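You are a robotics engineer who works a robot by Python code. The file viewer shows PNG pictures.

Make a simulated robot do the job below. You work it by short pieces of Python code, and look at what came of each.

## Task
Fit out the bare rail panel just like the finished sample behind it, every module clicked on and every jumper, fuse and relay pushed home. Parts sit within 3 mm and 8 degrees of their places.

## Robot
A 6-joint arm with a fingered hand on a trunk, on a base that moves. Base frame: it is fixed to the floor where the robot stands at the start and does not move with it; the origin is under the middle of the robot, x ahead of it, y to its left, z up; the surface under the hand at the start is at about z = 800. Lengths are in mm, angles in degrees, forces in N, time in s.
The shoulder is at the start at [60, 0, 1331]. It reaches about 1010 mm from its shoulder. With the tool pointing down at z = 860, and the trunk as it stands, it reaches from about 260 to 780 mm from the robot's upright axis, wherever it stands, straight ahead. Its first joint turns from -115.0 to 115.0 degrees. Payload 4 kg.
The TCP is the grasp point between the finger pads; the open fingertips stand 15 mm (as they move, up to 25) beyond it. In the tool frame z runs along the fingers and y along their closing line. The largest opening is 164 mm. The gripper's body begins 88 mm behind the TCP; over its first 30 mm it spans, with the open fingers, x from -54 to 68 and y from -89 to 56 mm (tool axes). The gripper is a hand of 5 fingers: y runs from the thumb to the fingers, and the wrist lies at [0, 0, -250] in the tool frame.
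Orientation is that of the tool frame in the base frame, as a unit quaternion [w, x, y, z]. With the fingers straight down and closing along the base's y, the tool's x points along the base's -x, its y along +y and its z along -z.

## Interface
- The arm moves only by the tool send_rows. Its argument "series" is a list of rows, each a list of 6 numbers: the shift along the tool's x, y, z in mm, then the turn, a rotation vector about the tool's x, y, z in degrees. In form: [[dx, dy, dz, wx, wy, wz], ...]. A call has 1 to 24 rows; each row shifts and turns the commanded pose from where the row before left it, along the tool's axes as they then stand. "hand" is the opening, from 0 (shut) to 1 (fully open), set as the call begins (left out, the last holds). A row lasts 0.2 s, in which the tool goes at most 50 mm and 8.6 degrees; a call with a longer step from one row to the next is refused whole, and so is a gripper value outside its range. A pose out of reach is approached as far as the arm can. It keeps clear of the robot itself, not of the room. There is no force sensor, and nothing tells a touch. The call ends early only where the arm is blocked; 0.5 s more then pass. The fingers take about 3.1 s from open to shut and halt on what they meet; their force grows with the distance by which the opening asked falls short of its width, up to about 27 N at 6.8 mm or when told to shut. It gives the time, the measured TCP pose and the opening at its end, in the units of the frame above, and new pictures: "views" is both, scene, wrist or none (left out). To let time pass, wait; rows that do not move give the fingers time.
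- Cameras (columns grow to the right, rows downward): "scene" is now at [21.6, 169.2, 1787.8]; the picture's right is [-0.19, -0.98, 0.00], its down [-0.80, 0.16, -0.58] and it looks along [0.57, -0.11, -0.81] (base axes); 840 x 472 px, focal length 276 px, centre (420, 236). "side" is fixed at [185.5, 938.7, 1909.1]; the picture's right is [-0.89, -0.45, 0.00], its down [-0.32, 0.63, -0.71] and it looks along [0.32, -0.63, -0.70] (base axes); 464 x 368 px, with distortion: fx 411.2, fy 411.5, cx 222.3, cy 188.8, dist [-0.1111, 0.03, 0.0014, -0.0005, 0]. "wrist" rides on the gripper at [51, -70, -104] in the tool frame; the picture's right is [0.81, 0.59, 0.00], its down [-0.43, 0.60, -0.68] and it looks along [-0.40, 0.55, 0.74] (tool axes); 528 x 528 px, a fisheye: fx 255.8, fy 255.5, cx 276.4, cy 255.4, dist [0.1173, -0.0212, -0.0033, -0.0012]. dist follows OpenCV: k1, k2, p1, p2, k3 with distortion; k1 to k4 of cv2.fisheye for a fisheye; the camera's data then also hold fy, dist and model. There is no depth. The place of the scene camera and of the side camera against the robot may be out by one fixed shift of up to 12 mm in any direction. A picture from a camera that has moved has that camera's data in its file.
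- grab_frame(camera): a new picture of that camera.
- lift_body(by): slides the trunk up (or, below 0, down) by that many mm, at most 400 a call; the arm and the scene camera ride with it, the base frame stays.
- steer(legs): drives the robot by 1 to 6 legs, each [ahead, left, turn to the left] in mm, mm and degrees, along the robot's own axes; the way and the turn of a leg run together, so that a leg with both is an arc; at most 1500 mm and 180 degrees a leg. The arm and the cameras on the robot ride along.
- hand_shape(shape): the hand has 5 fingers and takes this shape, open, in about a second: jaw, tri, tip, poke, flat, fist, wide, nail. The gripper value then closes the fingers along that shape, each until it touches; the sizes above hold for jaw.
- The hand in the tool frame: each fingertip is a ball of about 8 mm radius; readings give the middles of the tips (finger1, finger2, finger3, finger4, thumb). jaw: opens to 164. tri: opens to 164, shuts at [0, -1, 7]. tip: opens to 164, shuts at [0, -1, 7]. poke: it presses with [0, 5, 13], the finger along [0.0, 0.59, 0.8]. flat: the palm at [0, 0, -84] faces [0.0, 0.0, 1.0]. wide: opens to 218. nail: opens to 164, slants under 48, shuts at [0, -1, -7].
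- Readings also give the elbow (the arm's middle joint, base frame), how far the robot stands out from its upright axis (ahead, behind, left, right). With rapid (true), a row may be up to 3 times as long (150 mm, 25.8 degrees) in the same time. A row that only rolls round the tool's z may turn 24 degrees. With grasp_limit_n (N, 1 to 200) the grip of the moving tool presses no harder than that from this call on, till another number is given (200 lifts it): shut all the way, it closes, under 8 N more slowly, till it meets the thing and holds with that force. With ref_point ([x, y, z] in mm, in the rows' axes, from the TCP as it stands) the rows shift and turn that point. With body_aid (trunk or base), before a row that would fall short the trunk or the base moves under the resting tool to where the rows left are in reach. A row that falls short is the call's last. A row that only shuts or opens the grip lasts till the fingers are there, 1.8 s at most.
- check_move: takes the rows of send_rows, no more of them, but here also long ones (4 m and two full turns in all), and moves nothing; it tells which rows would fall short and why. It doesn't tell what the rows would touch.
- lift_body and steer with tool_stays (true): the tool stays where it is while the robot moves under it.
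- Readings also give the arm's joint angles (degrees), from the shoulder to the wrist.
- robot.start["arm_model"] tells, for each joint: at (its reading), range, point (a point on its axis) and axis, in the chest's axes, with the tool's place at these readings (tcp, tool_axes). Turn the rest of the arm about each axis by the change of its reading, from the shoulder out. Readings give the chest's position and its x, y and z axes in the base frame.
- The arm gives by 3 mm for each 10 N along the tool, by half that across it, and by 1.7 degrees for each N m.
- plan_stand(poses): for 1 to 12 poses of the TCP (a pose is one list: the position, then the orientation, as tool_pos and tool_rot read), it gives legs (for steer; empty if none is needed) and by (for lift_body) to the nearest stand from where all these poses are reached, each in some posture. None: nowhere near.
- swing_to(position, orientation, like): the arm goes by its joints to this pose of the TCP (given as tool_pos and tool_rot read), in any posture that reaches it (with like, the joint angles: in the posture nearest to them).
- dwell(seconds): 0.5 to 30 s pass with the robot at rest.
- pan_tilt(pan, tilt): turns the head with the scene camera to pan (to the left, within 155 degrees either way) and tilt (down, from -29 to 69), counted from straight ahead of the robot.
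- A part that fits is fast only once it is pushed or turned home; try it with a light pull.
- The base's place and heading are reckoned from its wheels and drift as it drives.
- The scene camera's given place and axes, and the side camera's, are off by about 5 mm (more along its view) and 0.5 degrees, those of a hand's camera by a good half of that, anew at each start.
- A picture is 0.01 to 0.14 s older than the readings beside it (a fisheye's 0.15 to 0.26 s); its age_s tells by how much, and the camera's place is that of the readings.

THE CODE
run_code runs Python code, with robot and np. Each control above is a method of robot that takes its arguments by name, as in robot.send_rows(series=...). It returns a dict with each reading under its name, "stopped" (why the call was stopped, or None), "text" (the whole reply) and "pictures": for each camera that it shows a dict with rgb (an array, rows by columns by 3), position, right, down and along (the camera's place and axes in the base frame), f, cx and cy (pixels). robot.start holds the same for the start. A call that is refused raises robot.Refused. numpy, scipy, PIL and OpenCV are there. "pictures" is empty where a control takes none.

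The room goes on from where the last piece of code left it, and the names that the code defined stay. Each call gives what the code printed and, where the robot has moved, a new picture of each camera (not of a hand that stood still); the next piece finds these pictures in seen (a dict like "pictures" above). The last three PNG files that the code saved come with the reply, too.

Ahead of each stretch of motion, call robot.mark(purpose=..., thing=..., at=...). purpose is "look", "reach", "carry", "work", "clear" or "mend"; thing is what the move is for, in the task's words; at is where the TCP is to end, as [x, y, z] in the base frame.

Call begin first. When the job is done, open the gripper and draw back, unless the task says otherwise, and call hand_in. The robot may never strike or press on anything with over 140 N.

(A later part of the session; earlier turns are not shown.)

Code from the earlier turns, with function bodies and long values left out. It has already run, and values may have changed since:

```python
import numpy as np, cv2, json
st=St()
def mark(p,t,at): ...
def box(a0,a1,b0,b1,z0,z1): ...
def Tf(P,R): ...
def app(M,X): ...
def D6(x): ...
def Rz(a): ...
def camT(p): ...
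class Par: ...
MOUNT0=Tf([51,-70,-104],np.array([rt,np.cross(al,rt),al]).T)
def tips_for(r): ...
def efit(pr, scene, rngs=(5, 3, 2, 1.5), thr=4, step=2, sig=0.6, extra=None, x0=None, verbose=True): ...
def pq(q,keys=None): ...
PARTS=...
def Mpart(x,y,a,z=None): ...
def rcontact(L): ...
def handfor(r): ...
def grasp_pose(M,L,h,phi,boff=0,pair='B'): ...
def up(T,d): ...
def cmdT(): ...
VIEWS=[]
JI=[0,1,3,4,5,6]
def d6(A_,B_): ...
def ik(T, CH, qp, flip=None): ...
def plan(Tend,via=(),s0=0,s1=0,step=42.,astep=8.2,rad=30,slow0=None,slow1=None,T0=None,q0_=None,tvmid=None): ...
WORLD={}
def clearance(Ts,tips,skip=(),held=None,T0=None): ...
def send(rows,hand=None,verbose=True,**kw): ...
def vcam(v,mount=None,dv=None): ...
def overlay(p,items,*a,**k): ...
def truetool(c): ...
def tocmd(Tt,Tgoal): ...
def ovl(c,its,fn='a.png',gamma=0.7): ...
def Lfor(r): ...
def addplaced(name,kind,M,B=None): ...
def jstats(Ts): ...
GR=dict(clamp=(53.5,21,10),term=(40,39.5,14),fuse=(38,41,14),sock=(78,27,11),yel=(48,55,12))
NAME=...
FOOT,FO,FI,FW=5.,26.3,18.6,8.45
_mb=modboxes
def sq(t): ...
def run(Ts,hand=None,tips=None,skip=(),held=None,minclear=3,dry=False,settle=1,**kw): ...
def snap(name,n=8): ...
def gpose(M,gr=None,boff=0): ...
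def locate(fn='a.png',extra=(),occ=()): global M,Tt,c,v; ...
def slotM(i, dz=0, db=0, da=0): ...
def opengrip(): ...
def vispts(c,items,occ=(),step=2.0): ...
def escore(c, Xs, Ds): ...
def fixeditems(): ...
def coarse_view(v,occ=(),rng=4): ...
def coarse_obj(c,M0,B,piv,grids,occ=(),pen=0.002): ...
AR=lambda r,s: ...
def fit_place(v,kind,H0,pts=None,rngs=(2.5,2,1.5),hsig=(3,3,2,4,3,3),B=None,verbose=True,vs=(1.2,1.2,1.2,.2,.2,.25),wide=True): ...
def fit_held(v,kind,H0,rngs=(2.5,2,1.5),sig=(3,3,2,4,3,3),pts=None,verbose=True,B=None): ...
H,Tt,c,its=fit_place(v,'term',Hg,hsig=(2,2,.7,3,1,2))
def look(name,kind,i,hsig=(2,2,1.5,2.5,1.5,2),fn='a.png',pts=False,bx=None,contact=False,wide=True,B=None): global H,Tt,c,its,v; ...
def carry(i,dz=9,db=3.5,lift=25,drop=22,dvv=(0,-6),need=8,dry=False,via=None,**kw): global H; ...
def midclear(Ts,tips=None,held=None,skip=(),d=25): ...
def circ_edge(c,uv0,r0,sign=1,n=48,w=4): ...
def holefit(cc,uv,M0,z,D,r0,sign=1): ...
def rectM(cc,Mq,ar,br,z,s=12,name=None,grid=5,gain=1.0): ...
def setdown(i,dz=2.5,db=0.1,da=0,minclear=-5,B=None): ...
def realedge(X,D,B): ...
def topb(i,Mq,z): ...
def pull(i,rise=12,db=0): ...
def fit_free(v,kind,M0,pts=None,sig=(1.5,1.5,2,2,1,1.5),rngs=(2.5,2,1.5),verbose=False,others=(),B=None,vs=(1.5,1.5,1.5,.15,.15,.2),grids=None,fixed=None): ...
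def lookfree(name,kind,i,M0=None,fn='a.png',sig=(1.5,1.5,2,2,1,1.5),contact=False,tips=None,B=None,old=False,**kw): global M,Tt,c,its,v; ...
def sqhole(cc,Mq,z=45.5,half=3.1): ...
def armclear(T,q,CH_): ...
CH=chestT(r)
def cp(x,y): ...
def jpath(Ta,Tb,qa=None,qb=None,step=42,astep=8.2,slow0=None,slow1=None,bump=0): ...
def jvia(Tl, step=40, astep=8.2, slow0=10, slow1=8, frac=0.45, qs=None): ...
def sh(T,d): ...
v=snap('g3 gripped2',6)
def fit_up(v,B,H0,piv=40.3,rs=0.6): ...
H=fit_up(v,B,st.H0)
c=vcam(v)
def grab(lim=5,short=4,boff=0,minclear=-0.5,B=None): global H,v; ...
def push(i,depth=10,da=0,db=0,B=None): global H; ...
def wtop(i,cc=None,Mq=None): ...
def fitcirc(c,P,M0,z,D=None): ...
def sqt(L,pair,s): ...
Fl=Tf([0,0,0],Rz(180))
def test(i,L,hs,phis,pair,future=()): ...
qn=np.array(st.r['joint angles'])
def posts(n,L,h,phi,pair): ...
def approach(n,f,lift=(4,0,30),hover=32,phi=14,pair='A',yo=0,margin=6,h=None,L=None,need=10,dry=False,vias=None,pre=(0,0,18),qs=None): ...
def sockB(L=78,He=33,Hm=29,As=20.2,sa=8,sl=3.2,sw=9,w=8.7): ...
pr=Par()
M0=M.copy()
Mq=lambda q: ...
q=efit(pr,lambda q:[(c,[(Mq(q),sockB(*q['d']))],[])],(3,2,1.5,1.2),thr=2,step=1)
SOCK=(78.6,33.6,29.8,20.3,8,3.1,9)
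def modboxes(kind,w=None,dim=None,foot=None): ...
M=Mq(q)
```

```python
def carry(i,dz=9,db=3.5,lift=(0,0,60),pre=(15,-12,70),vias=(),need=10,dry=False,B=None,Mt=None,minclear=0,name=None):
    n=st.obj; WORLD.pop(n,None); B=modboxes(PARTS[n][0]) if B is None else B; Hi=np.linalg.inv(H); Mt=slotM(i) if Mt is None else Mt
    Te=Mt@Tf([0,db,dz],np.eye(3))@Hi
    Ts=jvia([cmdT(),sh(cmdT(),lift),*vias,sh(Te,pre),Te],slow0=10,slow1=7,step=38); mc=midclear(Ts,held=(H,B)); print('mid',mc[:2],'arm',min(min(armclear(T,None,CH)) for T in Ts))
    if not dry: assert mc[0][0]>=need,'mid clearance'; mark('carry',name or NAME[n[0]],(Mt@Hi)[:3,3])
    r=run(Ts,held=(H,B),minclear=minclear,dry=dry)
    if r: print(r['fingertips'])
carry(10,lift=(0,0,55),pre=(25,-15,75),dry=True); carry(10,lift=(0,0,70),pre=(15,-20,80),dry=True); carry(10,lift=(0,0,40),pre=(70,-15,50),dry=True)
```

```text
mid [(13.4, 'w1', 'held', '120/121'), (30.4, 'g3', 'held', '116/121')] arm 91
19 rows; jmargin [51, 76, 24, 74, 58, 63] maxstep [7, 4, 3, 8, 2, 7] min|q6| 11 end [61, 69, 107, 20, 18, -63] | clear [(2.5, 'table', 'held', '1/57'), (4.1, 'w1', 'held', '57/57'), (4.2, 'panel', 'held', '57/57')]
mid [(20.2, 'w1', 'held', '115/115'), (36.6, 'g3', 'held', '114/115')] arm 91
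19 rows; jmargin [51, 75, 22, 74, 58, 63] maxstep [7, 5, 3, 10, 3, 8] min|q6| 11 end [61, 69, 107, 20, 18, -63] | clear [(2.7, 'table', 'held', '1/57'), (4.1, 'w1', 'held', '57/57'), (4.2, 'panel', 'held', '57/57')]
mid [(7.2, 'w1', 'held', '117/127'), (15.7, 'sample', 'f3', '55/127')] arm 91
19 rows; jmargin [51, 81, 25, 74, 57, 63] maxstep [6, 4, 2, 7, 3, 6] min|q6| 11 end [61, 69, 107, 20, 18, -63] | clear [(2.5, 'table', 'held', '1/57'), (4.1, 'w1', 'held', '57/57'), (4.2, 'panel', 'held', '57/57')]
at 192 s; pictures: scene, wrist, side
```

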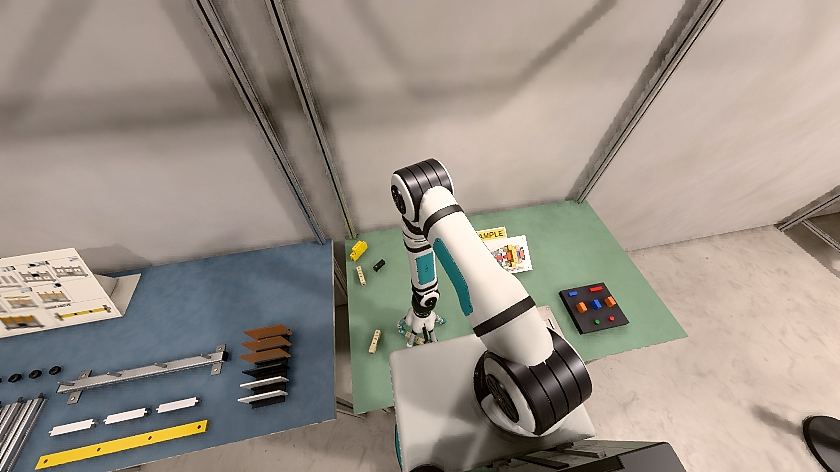

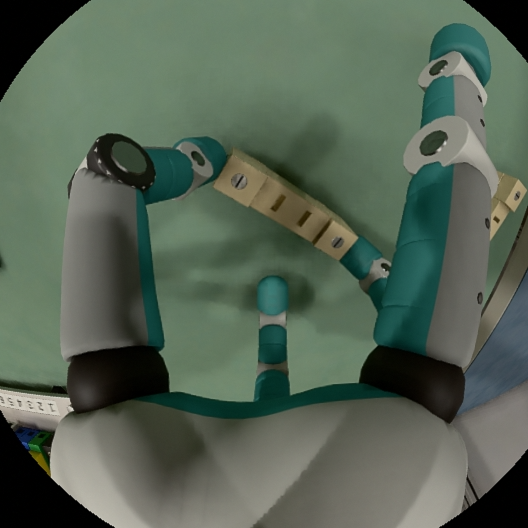

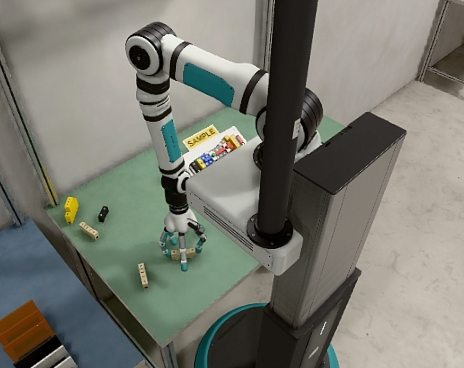

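```python
carry(10,dz=10,lift=(0,0,60),pre=(18,-20,76))
look('s2 over','sock',10,hsig=(2,2,1.2,4,1,2)); print('top',np.round(topb(10,Tt@H,33.6)-[0,0,33.6],2))
```

```text
mid [(18.1, 'w1', 'held', '115/115'), (34.4, 'g3', 'held', '113/115')] arm 91
19 rows; jmargin [51, 76, 23, 74, 58, 63] maxstep [7, 5, 3, 9, 3, 7] min|q6| 11 end [61, 68, 107, 20, 18, -63] | clear [(2.6, 'table', 'held', '1/57'), (4.1, 'w1', 'held', '57/57'), (5.2, 'panel', 'held', '57/57')]
t 197.1 cmd [470.6  45.6 852.2] err [-0.1 -0.5  0.3] rot [-0.02 -0.15  0.24] grip 78.1 chest z 1400.0
[[104.1, -34.2, -2.4], [27.2, 39.1, 7.1], [-27.1, 37.1, 6.4], [-103.8, -34.5, -4.2], [0.5, -46.8, 6.0]]
fit n=1473 median 0.31 px, inliers 0.85
  dv [-2.23 -1.89 -0.04  0.05  0.6  -0.28] dh [-0.77  1.1  -1.72  8.4   1.3   0.46] coarse [0. 1. 0. 8. 0. 0.]
module vs slot [1.05 9.84 8.81 7.82 1.68 0.89]  tool true-cmd [-2.58 -1.49  0.09] reading-cmd [-0.1 -0.5  0.3]
tips in module [[0.8, -84.4, 74.3], [-43.2, 1.2, 28.4], [-23.6, 48.7, 10.7], [68.7, 99.3, 4.7], [46.7, 0.1, 32.9]]
top [2.07 5.27 8.48]
at 197 s; pictures: scene, wrist, side, a.png
```

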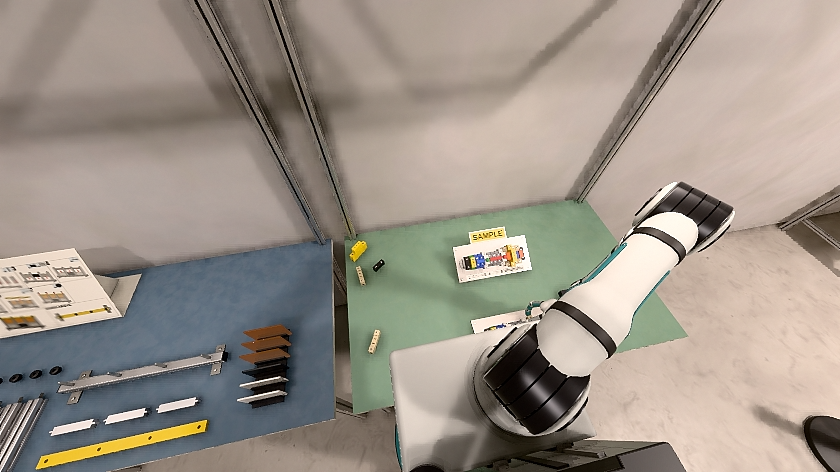

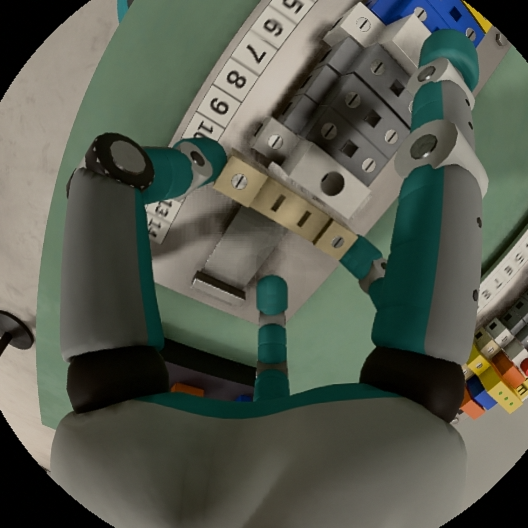

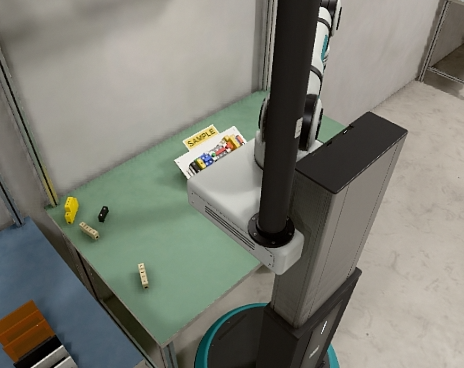

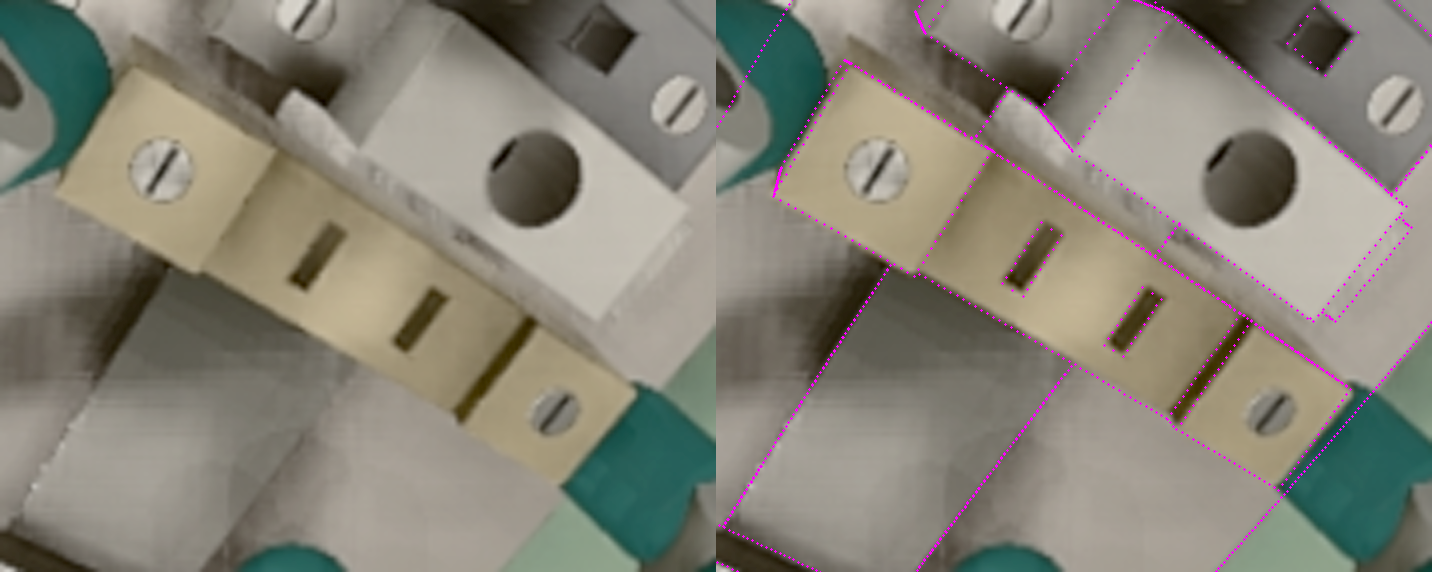

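```python
B=modboxes('sock'); Hg=fit_up(VIEWS[-2],B,st.H0,28)@Fl
def relook(i,H0,B,piv,hsig=(1,1,1,1.5,1,1),vs=(1.5,1.5,1.5,.15,.15,.2),fn='a.png',g0=None,fixed=None,Mt=None):
    global H,Tt,c,its
    off=Tf([0,0,piv],np.eye(3)); offi=np.linalg.inv(off); c=vcam(v); dv0=coarse_view(v,[(truetool(c)@H0,B)]); fixed=fixeditems() if fixed is None else fixed
    pr=Par(); pr.add('v',np.zeros(6),vs); pr.add('h',np.zeros(6) if g0 is None else g0,hsig); Hq=lambda q:H0@off@D6(q['h'])@offi
    def scene(q):
        c=vcam(v,dv=q['v']); return [(c,[(truetool(c)@Hq(q),B)]+fixed,[])]
    q=efit(pr,scene,(2.5,2,1.5),thr=2.0,step=2.0,x0=np.r_[dv0,np.zeros(6) if g0 is None else g0]); print('  dv',np.round(q['v'],2),'dh',np.round(q['h'],2))
    c,its,_=scene(q)[0]; v['dv']=q['v']; H=Hq(q); Tt=truetool(c); Mt=slotM(i) if Mt is None else Mt
    print('vs place',np.round(d6(Mt,Tt@H),2),' tool true-cmd',np.round(Tt[:3,3]-st.P,2)); print('tips in part',np.round(app(np.linalg.inv(H),np.array(st.r['fingertips'])),1).tolist()); ovl(c,its,fn)
relook(10,Hg,B,28); ovl(c,its[1:3],'b.png')
```

```text
fit n=302 median 0.20 px, inliers 0.95
  dh [ 1.65  0.11 -0.81  0.58 -0.58  0.05]
fit n=1872 median 0.29 px, inliers 0.87
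  dv [-2.22 -1.88 -0.03  0.06  0.59 -0.28] dh [-0.37  0.42 -0.75  0.61  0.58  0.31]
vs place [1.85 5.38 9.5  0.04 0.91 0.76]  tool true-cmd [-2.57 -1.49  0.07]
tips in part [[1.2, -89.2, 61.5], [-43.6, 1.7, 28.1], [-24.3, 51.2, 16.8], [67.8, 102.5, 16.6], [46.3, 0.3, 31.3]]
at 197 s; pictures: a.png
```

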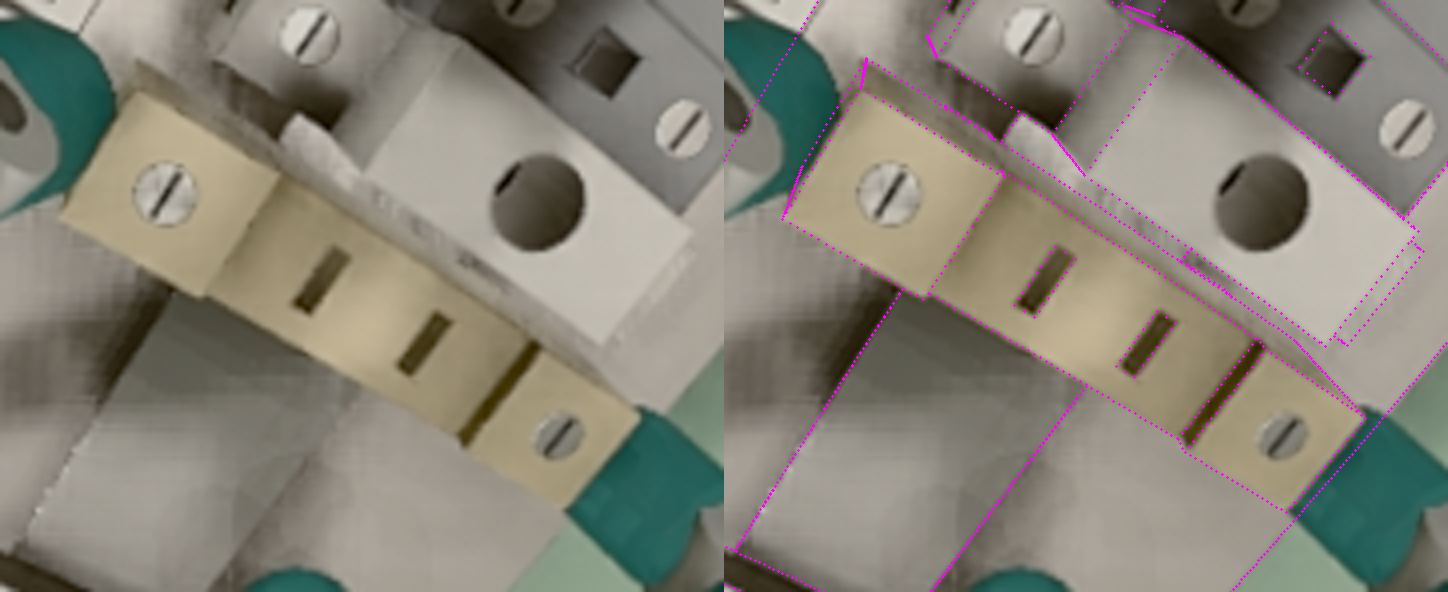

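```python
print({i:sqhole(c,slotM(i)).tolist() for i in(6,7,8)}, wtop(9,Mq=slotM(9)))
print(np.round(d6(v['Tc'],v['Tt']),2),np.round(d6(v['Tc'],camT(v)@np.linalg.inv(MOUNT0)),2),np.round(d6(v['Tc'],v['Tf']),2))
overlay(c,its,'a.png',3,bx=(130,0,470,340),gamma=0.8,both=False)
relook(10,Hg,B,28,vs=(1.5,1.5,1.5,.03,.03,.06),fn='b.png'); print({i:sqhole(c,slotM(i)).tolist() for i in(6,7,8)}, wtop(9,Mq=slotM(9)))
```

```text
{6: [-0.04, 0.35, 6.06, 5.76], 7: [0.24, 0.97, 6.42, 6.24], 8: [0.4, 0.49, 6.62, 6.27]} (array([-0.05,  0.01,  0.42]), 0.038)
[-0.5   0.02 -0.37 -0.09  0.01 -0.27] [ 0.7  -0.45 -0.92 -0.11  0.01 -0.3 ] [ 0.06 -0.12 -0.37 -0.09  0.01 -0.24]
fit n=1801 median 0.26 px, inliers 0.88
  dv [-2.17 -2.01 -0.81 -0.07 -0.08 -0.12] dh [-0.37  0.42 -0.75  0.61  0.58  0.31]
vs place [ 1.99  5.86 10.09  0.72  0.78  0.64]  tool true-cmd [-2.68 -1.58  0.86]
tips in part [[1.2, -89.2, 61.5], [-43.6, 1.7, 28.1], [-24.3, 51.2, 16.8], [67.8, 102.5, 16.6], [46.3, 0.3, 31.3]]
{6: [-0.01, 0.56, 6.05, 5.71], 7: [0.21, 1.07, 6.38, 6.21], 8: [0.33, 0.55, 6.61, 6.28]} (array([-0.09, -0.02,  0.66]), 0.036)
at 197 s; pictures: a.png, b.png
```

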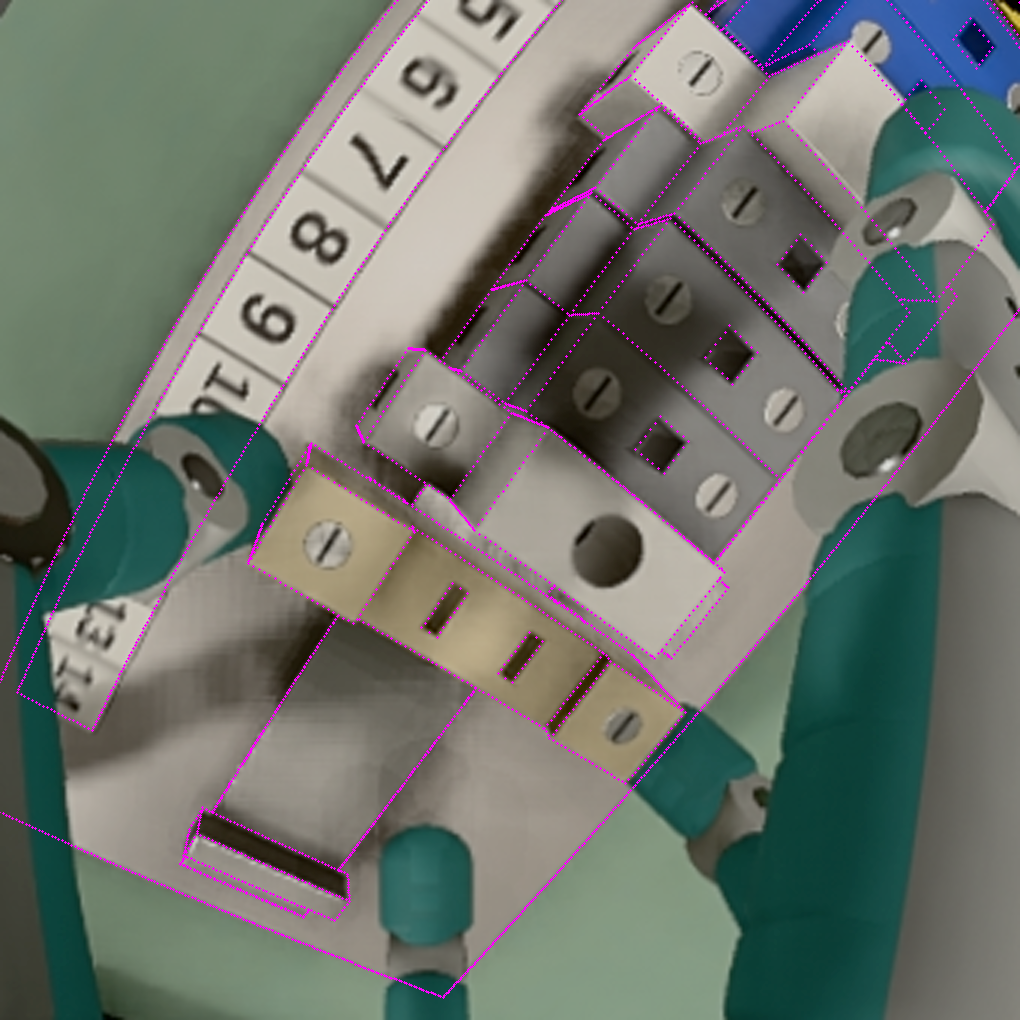

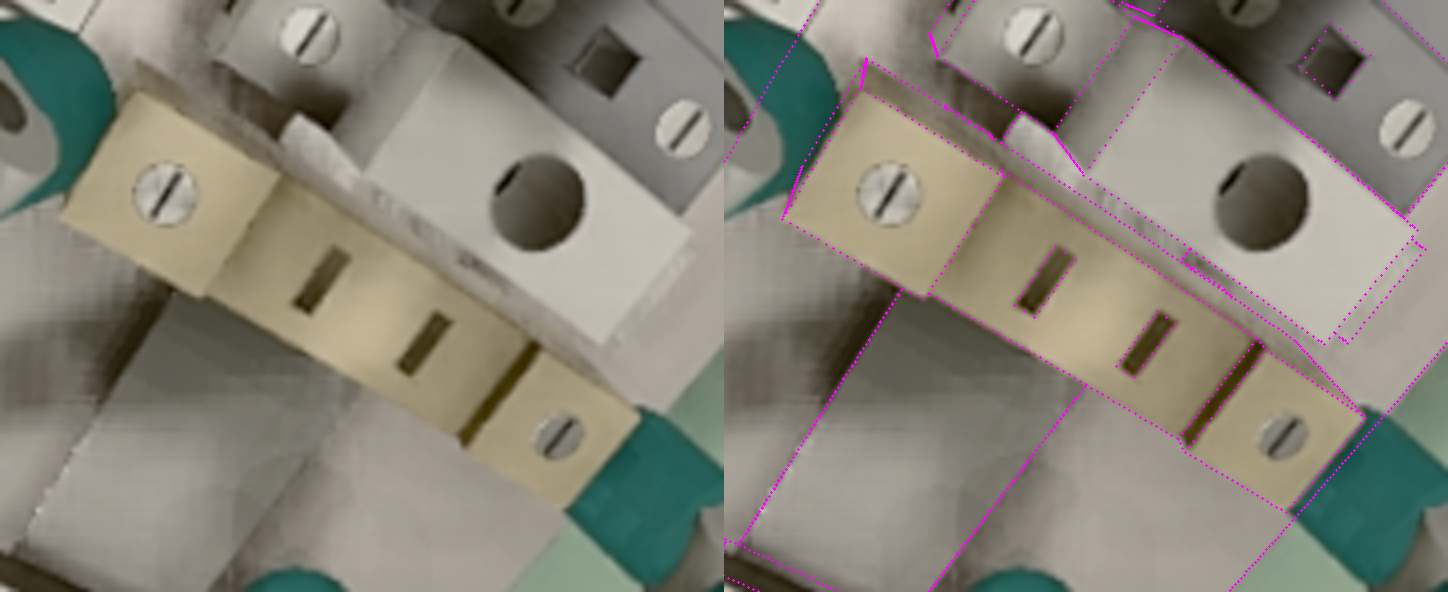

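```python
setdown(10,db=-0.1,dz=1.6)
v=snap('s2 set'); relook(10,H,B,28,vs=(1.5,1.5,1.5,.05,.05,.1)); print('top',np.round(topb(10,Tt@H,33.6)-[0,0,33.6],2))
```

```text
5 rows; jmargin [51, 85, 40, 145, 63, 111] maxstep [1, 1, 1, 1, 1, 2] min|q6| 18 end [61, 70, 106, 19, 18, -61] | clear [(0.0, 'panel', 'held', '9/15'), (0.0, 'w1', 'held', '6/15'), (1.4, 'w2', 'f1', '15/15')]
t 198.5 cmd [472.9  51.1 843.6] err [0.  1.6 1. ] rot [ 0.06 -0.16 -0.02] grip 78.1 chest z 1400.0
fit n=1617 median 0.31 px, inliers 0.85
  dv [-1.98 -1.78 -1.18 -0.01  0.21 -0.22] dh [-0.09  0.64  0.18  0.9  -0.01  0.21]
vs place [-0.7  -0.08  2.3   0.58  0.07  0.06]  tool true-cmd [-2.14 -0.7   1.28]
tips in part [[0.9, -89.4, 62.7], [-43.5, 1.2, 27.9], [-24.1, 50.5, 15.8], [68.3, 101.4, 14.8], [46.4, -0.5, 31.1]]
top [-0.66 -0.42  2.3 ]
at 199 s; pictures: scene, wrist, side, a.png
```

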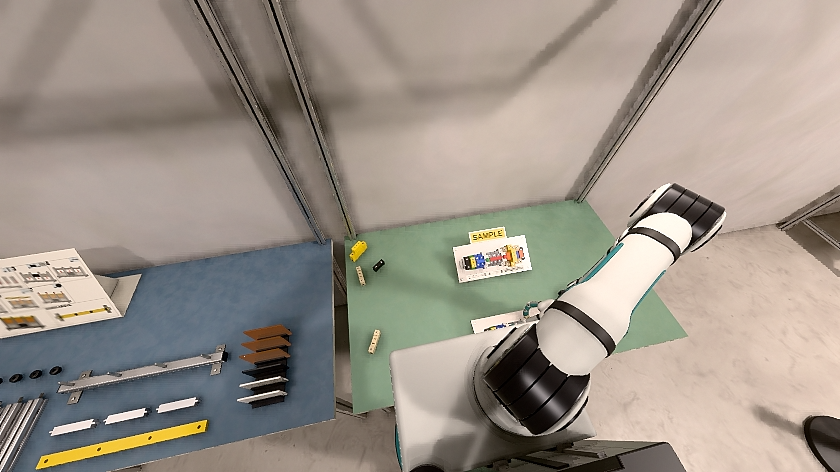

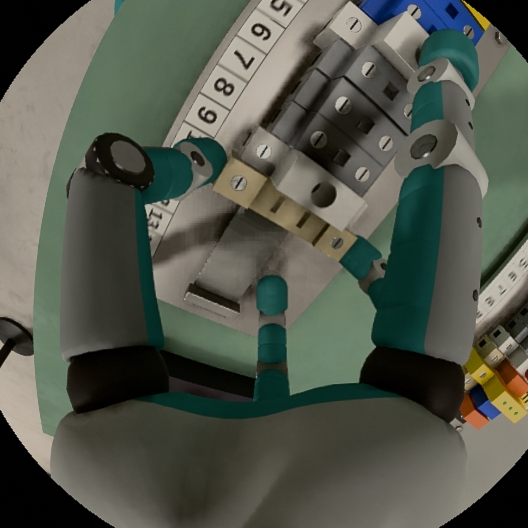

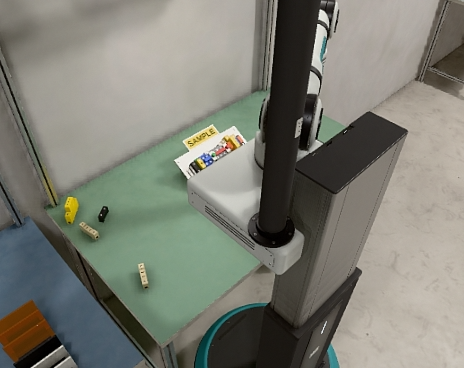

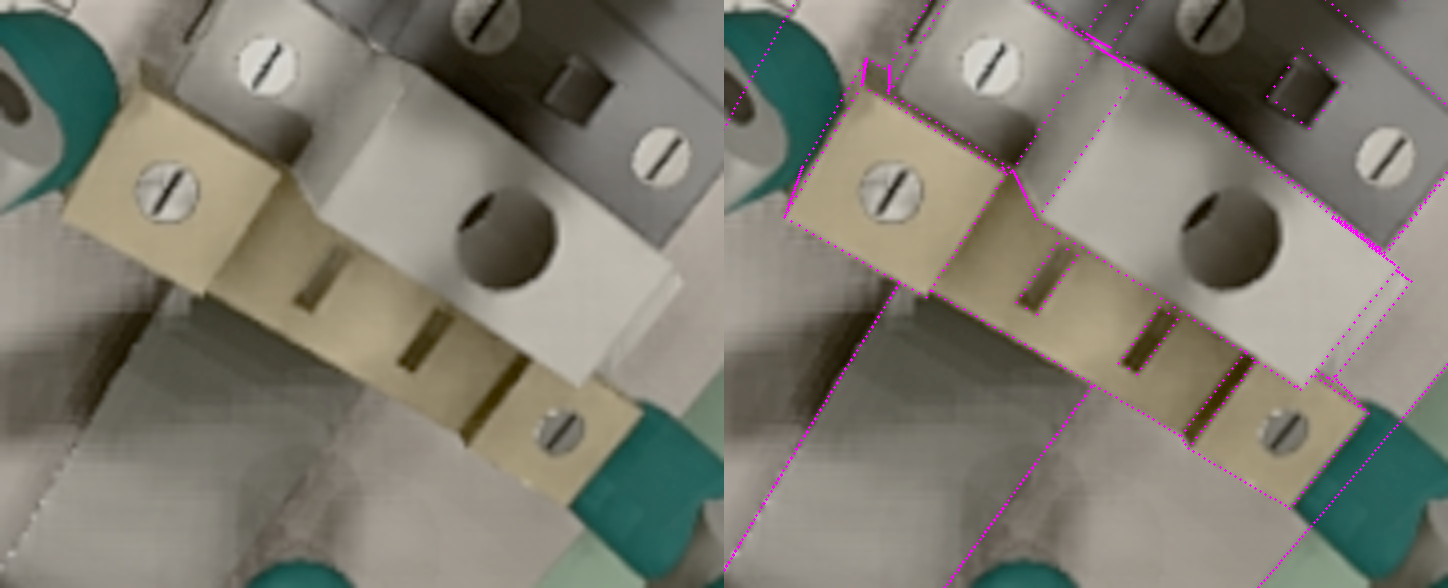

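```python
Ms=Tt@H; mark('work','relay socket',st.P+[0,0,10])
send([[0]*6],hand=handfor(rcontact(78.6)+3),verbose=False)
T0=cmdT(); r=run([up(T0,8),up(T0,19)],tips=tips_for(52.5),minclear=-1)
lookfree('s2 standing','sock',10,slotM(10,dz=2.5,db=-0.2),sig=(1,1.5,2,2,1,1),vs=(1.5,1.5,1.5,.05,.05,.1))
```

```text
2 rows; jmargin [51, 85, 39, 145, 62, 112] maxstep [0, 2, 1, 1, 0, 1] min|q6| 18 end [61, 67, 108, 18, 19, -60] | clear [(7.6, 'w1', 'th', '1/6'), (10.9, 'panel', 'f3', '1/6'), (14.8, 'w2', 'f1', '1/6')]
t 200.9 cmd [472.9  51.1 862.6] err [-0.1  0.8  0.8] rot [ 0.06 -0.16 -0.02] grip 90.2 chest z 1400.0
fit n=1332 median 0.30 px, inliers 0.85
module vs slot [ 0.09 -0.31  1.52  0.7  -0.11 -0.08] true-cmd [-2.2  -0.88 -2.18] dv [-2.41 -1.07  2.2  -0.04  0.23 -0.14]
tips in slot [[0.0, -92.6, 85.0], [-48.5, -1.6, 46.7], [-29.7, 56.2, 33.2], [69.6, 106.4, 35.2], [51.9, -1.6, 49.3]]
at 201 s; pictures: scene, wrist, side, a.png
```

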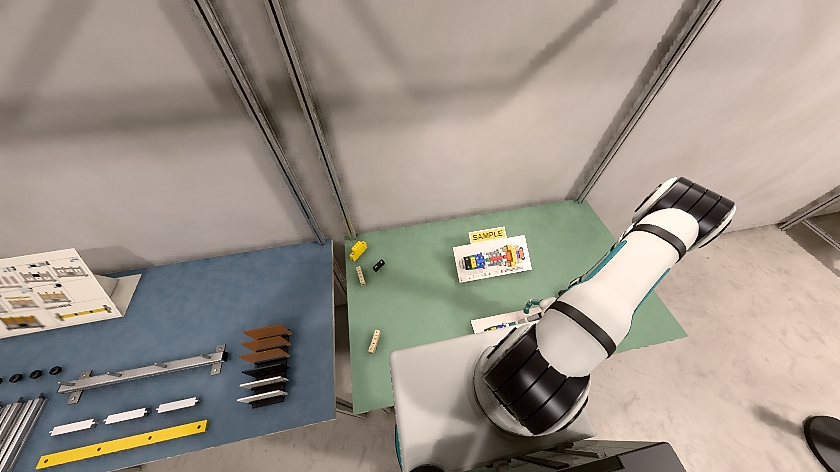

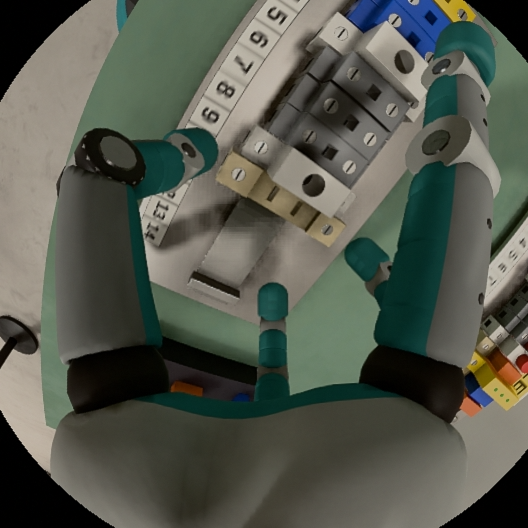

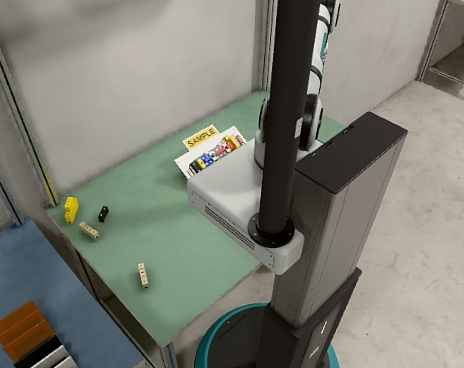

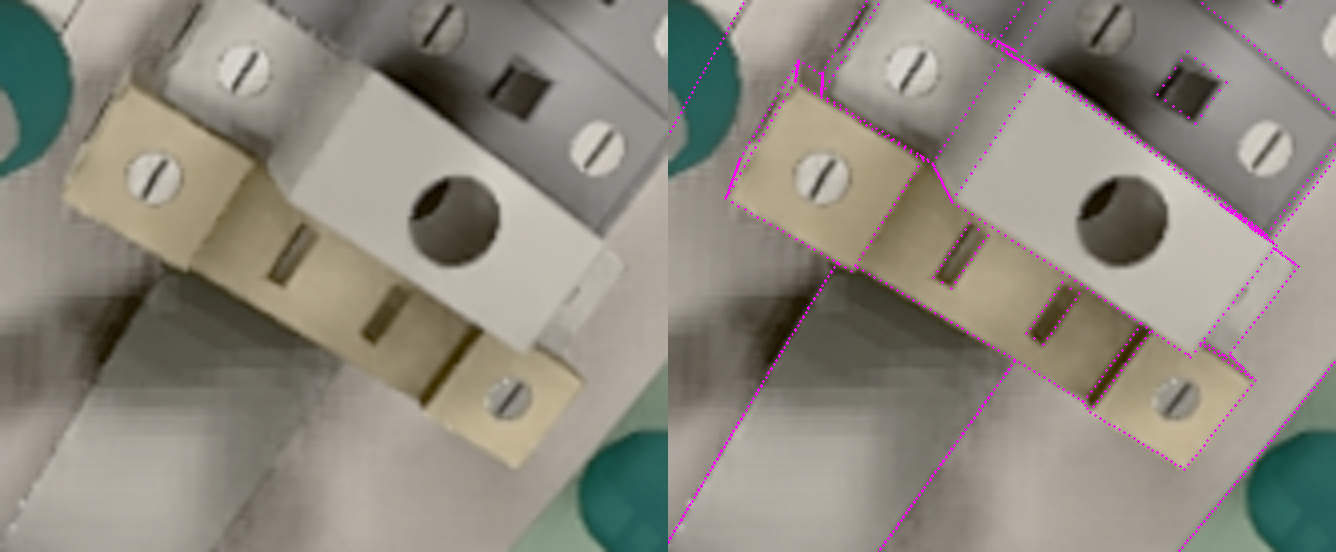

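```python
def toppress(Mq,ztop,r,phi,pair,depth=13,boff=0,above=6,wait=3,minclear=-20,flip=True,name=None):
    Tp=grasp_pose(Mq@Fl if flip else Mq,Lfor(r),ztop+7,-phi if flip else phi,boff,pair); Tc=tocmd(Tt,Tp); T0=cmdT(); d=d6(T0,up(Tc,above)); print('to press',np.round(d,1))
    Ts=[T0@D6(d*(j+1)/wait) for j in range(wait)]+[up(Tc,z) for z in (1.5,*np.linspace(0,-depth,int(np.ceil(depth/3.3))+1)[1:])]
    mark('work',name or NAME[st.obj[0]],up(Tp,-2)[:3,3])
    print('hover clear',clearance([up(Tp,above)],tips_for(r))[:2],'touch',clearance([up(Tp,-3)],tips_for(r))[:2])
    r_=run(Ts,hand=handfor(r),tips=tips_for(r),minclear=minclear); print(r_['fingertips']); return r_
toppress(M,33.6,34,14,'A',depth=13,boff=-0.5)
lookfree('s2 press','sock',10,slotM(10,dz=0,db=0),sig=(1,1.5,2,2,1,1),vs=(1.5,1.5,1.5,.1,.1,.1),contact=True)
```

```text
to press [ 4.8 -0.1 -0.8 -1.1 -0.7 -0.7]
hover clear [(8.7, 'w1', 'th', '1/1'), (21.7, 'g3', 'th', '1/1')] touch [(4.2, 'w1', 'f2', '1/1'), (17.5, 'panel', 'f3', '1/1')]
8 rows; jmargin [51, 84, 37, 141, 63, 107] maxstep [0, 1, 1, 1, 1, 1] min|q6| 16 end [60, 69, 108, 23, 16, -65] | clear [(0.1, 'w1', 'th', '24/24'), (10.1, 'panel', 'f3', '24/24'), (12.2, 'w2', 'f1', '24/24')]
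t 202.9 cmd [474.4  55.4 845.4] err [-0.9 -1.8 10.5] rot [ 0.37 -0.15 -0.07] grip 63.5 chest z 1401.1
[[108.8, -34.5, -5.8], [23.1, 30.1, 5.5], [-22.2, 29.7, 5.8], [-105.9, -35.2, -6.0], [0.0, -37.7, 5.8]]
fit n=1248 median 0.26 px, inliers 0.87
module vs slot [ 0.03  0.14 -0.99  0.65  0.15 -0.08] true-cmd [-2.18 -1.45  9.66] dv [-0.56 -1.52  0.84 -0.02  0.26 -0.24]
tips in slot [[-1.0, -97.5, 77.5], [-35.8, -1.6, 42.5], [-21.3, 40.1, 32.0], [66.3, 100.6, 29.5], [35.9, -0.7, 42.0]]
at 203 s; pictures: scene, wrist, side, a.png
```

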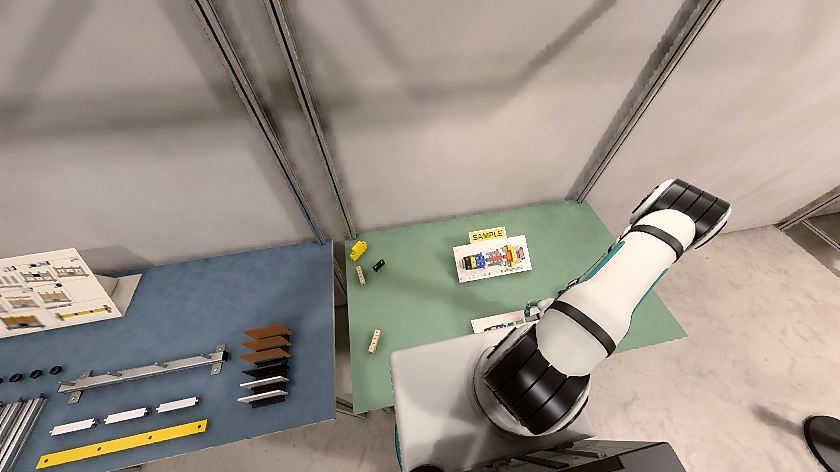

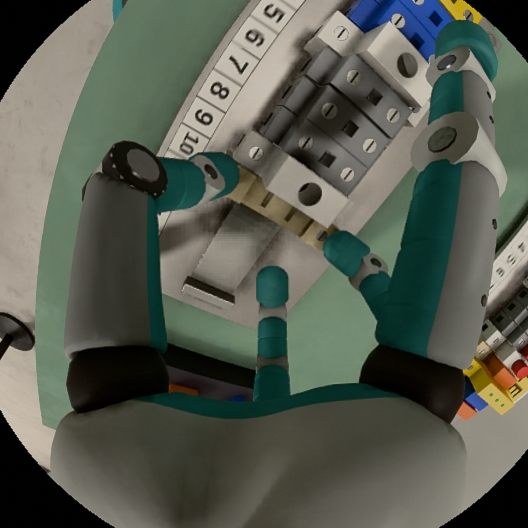

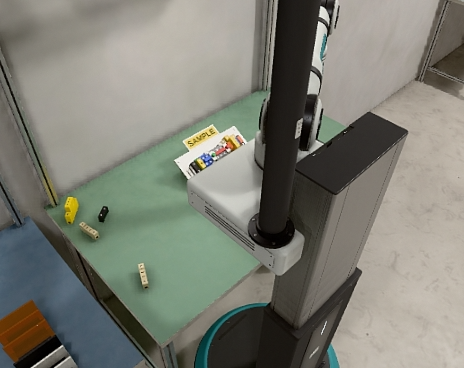

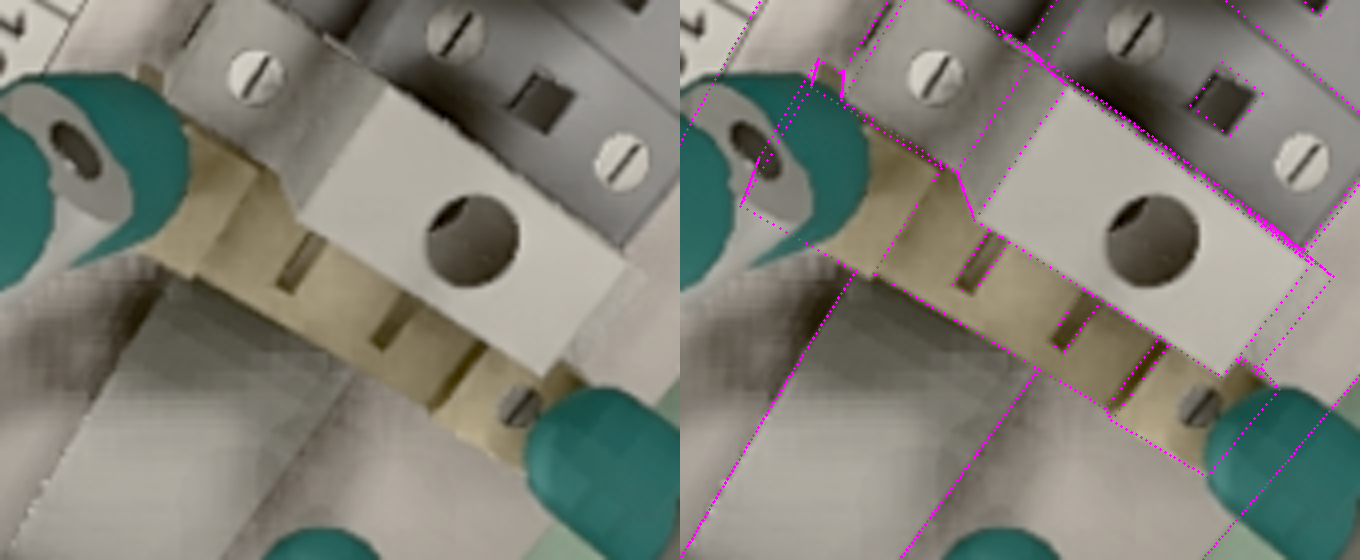

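```python
SOCK=(79.0,32.8,29.0,20.4,8,3.1,9); GR['sock']=(79,27.5,14)
addplaced('s2','sock',slotM(10,db=0.0))
k,x,y,a=PARTS['k2']
for phi in(0,3,6):
  for yo in(-5,0,5):
    Tg=grasp_pose(Mpart(x,y,a+yo),53.5,21,-phi,pair='B'); Tq=grasp_pose(slotM(14)@Fl@Tf([0,0,0],Rz(yo)),53.5,21,-phi,pair='B')
    print(phi,yo,[x_[:3] for x_ in clearance([up(Tg,d) for d in(40,20,0)],tips_for(rcontact(53.5)+5),skip=('k2',))[:2]],clearance([Tg],sqt(53.5,'B',.5),skip=('k2',))[0][:3],'| place',clearance([up(Tq,2.5)],tips_for(rcontact(53.5)+3))[0][:3],clearance([up(Tq,2.5)],sqt(53.5,'B',.5))[0][:3],np.round(ik(Tq,CH,qn)[JI]).astype(int).tolist())
```

```text
0 -5 [(-6.5, 'y', 'f1'), (13.0, 'table', 'f2')] (-8.2, 'y', 'f1') | place (8.3, 's2', 'f2') (9.5, 'panel', 'f3') [60, 69, 109, -1, 2, -72]
0 0 [(3.0, 'y', 'f1'), (13.0, 'table', 'f2')] (0.4, 'y', 'f1') | place (5.8, 's2', 'f2') (10.6, 'panel', 'f2') [60, 69, 109, -1, 2, -77]
0 5 [(12.0, 'y', 'f1'), (13.0, 'table', 'f2')] (10.2, 'y', 'f1') | place (3.8, 's2', 'f2') (8.9, 's2', 'f2') [60, 69, 109, -1, 2, -83]
3 -5 [(-4.9, 'y', 'f1'), (12.9, 'table', 'f3')] (-8.1, 'y', 'f1') | place (10.1, 's2', 'f2') (9.5, 'panel', 'f3') [61, 69, 107, 15, 6, -89]
3 0 [(4.8, 'y', 'f1'), (12.9, 'table', 'f3')] (0.8, 'y', 'f1') | place (7.6, 's2', 'f2') (11.1, 'panel', 'f3') [61, 69, 107, 13, 6, -92]
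3 5 [(12.9, 'table', 'f3'), (13.8, 'y', 'f1')] (10.7, 'y', 'f1') | place (5.6, 's2', 'f2') (9.5, 'panel', 'th') [61, 69, 107, 10, 7, -95]
6 -5 [(-2.2, 'y', 'f1'), (12.8, 'table', 'f3')] (-8.1, 'y', 'f1') | place (8.6, 'tray', 'f4') (9.6, 'panel', 'f3') [62, 70, 105, 18, 11, -93]
6 0 [(6.6, 'y', 'f1'), (12.8, 'table', 'f3')] (1.2, 'y', 'f1') | place (8.4, 'tray', 'f4') (11.1, 'panel', 'f3') [62, 70, 105, 15, 11, -95]
6 5 [(12.8, 'table', 'f3'), (15.7, 'y', 'f1')] (11.1, 'y', 'f1') | place (7.3, 's2', 'f2') (9.6, 'panel', 'th') [62, 70, 105, 12, 11, -97]
at 203 s; pictures: none, as the robot has not moved
```

```python
approach('k2',0,lift=(4,0,60),hover=34,phi=-5,pair='B',yo=4,margin=5,h=21,pre=(-15,-20,40),dry=True)
approach('k2',0,lift=(4,0,75),hover=34,phi=-5,pair='B',yo=4,margin=5,h=21,pre=(-15,-20,50),dry=True)
```

```text
mid [(-9.6, 'sample', 'f3', '56/148'), (5.4, 'stand', 'f3', '76/148')] arm 89
21 rows; jmargin [52, 75, 35, 142, 51, 108] maxstep [6, 5, 6, 2, 2, 8] min|q6| 17 end [-22, 80, 65, 3, 30, 49] | clear [(-9.4, 'sample', 'f3', '26/63'), (-3.2, 's2', 'th', '1/63'), (1.2, 'w1', 'th', '1/63')]
mid [(-8.9, 'sample', 'f3', '58/148'), (18.1, 'stand', 'f3', '77/148')] arm 89
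21 rows; jmargin [52, 75, 34, 142, 51, 108] maxstep [6, 5, 6, 2, 2, 8] min|q6| 17 end [-22, 80, 65, 3, 30, 49] | clear [(-8.9, 'sample', 'f3', '27/63'), (-3.0, 's2', 'th', '1/63'), (1.4, 'w1', 'th', '1/63')]
at 203 s; pictures: scene, wrist, side
```

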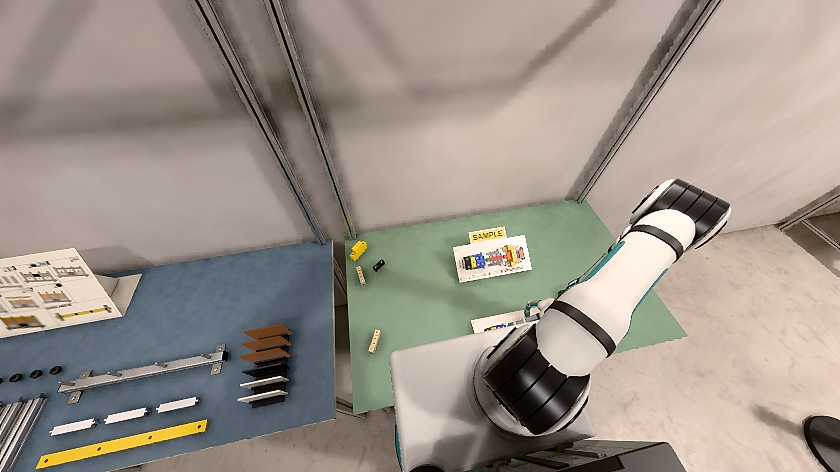

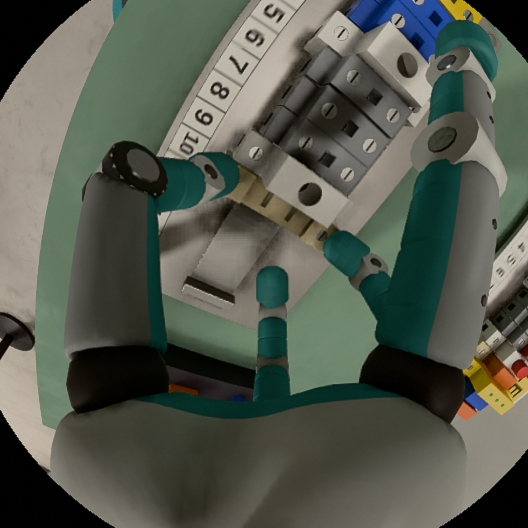

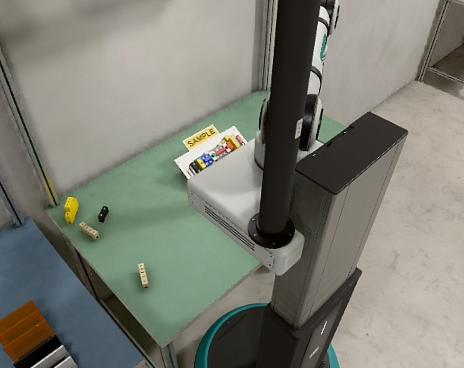

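```python
def bestpath(Te,lift,pre,tips=None,held=None,need=14,slow0=12,slow1=10,step=42,skip=()):
    T0=cmdT(); P0=st.P; P1=Te[:3,3]; lift=np.array(lift,float); pre=np.array(pre,float); e=(P1-P0)*[1,1,0]; e/=np.linalg.norm(e); nrm=np.array([-e[1],e[0],0]); C=[]
    for ex0,ex1 in((0,0),(15,0),(0,15),(15,15),(30,15),(15,30),(35,35),(55,35),(35,55),(60,60),(85,85)):
        a=P0+lift+[0,0,ex0]; b=P1+pre+[0,0,ex1]
        for mid in(None,(0,20),(50,5),(-50,5),(0,45),(90,5),(-90,5)):
            via=[a,b] if mid is None else [a,(a+b)/2+nrm*mid[0]+[0,0,mid[1]],b]
            Ts=plan(Te,via=via,s0=min(lift[2]*0.7,18),s1=min(pre[2]*0.6,15),slow0=slow0,slow1=slow1,step=step,rad=70); js=jstats(Ts)
            if js is None or js[0]<0.7 or js[1]>17 or js[2]<4: continue
            Lp=np.linalg.norm(np.diff([P0]+[T[:3,3] for T in Ts],axis=0),axis=1).sum(); C.append((len(Ts)*0.5+Lp/40,Ts,('cart',ex0,ex1,mid)))
        try:
            Ts=jvia([T0,sh(T0,a-P0),sh(Te,b-P1),Te],slow0=slow0,slow1=slow1,step=step); js=jstats(Ts)
            if js is not None and js[0]>0.7 and js[1]<17: Lp=np.linalg.norm(np.diff([P0]+[T[:3,3] for T in Ts],axis=0),axis=1).sum(); C.append((len(Ts)*0.5+Lp/40,Ts,('joint',ex0,ex1)))
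        except Exception: pass
    C.sort(key=lambda c_:c_[0]); best=None
    for cost,Ts,par in C:
        mc=midclear(Ts,tips,held,skip); cl=min(x[0]+(9 if x[1]=='platform' else 0) for x in mc)
        if best is None or cl>best[0]: best=(cl,Ts,par,mc[:2])
        if cl>=need: break
    print('path',best[2],best[3],'arm',min(min(armclear(T,None,CH)) for T in best[1])); return best[1],best[0]
def approach(n,f,lift=(4,0,30),hover=32,phi=14,pair='A',yo=0,margin=6,h=None,L=None,need=14,dry=False,pre=(0,0,15),minclear=-4):
    k,x,y,a=PARTS[n]; st.Mobj=Mpart(x,y,a+f); L=GR[k][0] if L is None else L; st.gr=(L,GR[k][1] if h is None else h,phi); st.pair=pair; st.yo=yo; Tg=gpose(st.Mobj); ro=rcontact(L)+margin; st.obj=n; st.ro=ro
    rmax=max(ro,-st.r['fingertips'][4][1]); Ts,cl=bestpath(up(Tg,hover),lift,pre,tips_for(rmax),need=need)
    if not dry: assert cl>=need-3,'mid clearance'; mark('reach',NAME[n[0]],Tg[:3,3])
    return run(Ts,hand=handfor(ro),tips=tips_for(rmax),minclear=minclear,dry=dry)
def carry(i,dz=9.5,db=3.5,lift=(0,0,30),pre=(4,-8,30),need=14,dry=False,B=None,Mt=None,minclear=0,name=None,da=0):
    n=st.obj; WORLD.pop(n,None); B=modboxes(PARTS[n][0]) if B is None else B; Hi=np.linalg.inv(H); Mt=slotM(i) if Mt is None else Mt
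    Ts,cl=bestpath(Mt@Tf([da,db,dz],np.eye(3))@Hi,lift,pre,None,(H,B),need,slow0=10,slow1=7,step=38)
    if not dry: assert cl>=need-3,'mid clearance'; mark('carry',name or NAME[n[0]],(Mt@Hi)[:3,3])
    r=run(Ts,held=(H,B),minclear=minclear,dry=dry)
    if r: print(r['fingertips'])
approach('k2',0,lift=(4,0,45),hover=34,phi=-5,pair='B',yo=4,margin=5,h=21,dry=True)
```

```text
path ('cart', 0, 0, (0, 45)) [(16.1, 'w1', 'th', '1/133'), (23.4, 'g3', 'th', '1/133')] arm 85
19 rows; jmargin [52, 73, 24, 100, 51, 102] maxstep [7, 4, 9, 10, 4, 15] min|q6| 10 end [-22, 80, 65, 3, 30, 49] | clear [(-2.9, 's2', 'th', '1/57'), (1.2, 'w1', 'th', '1/57'), (15.9, 'panel', 'f3', '1/57')]
at 203 s; pictures: scene, wrist, side
```

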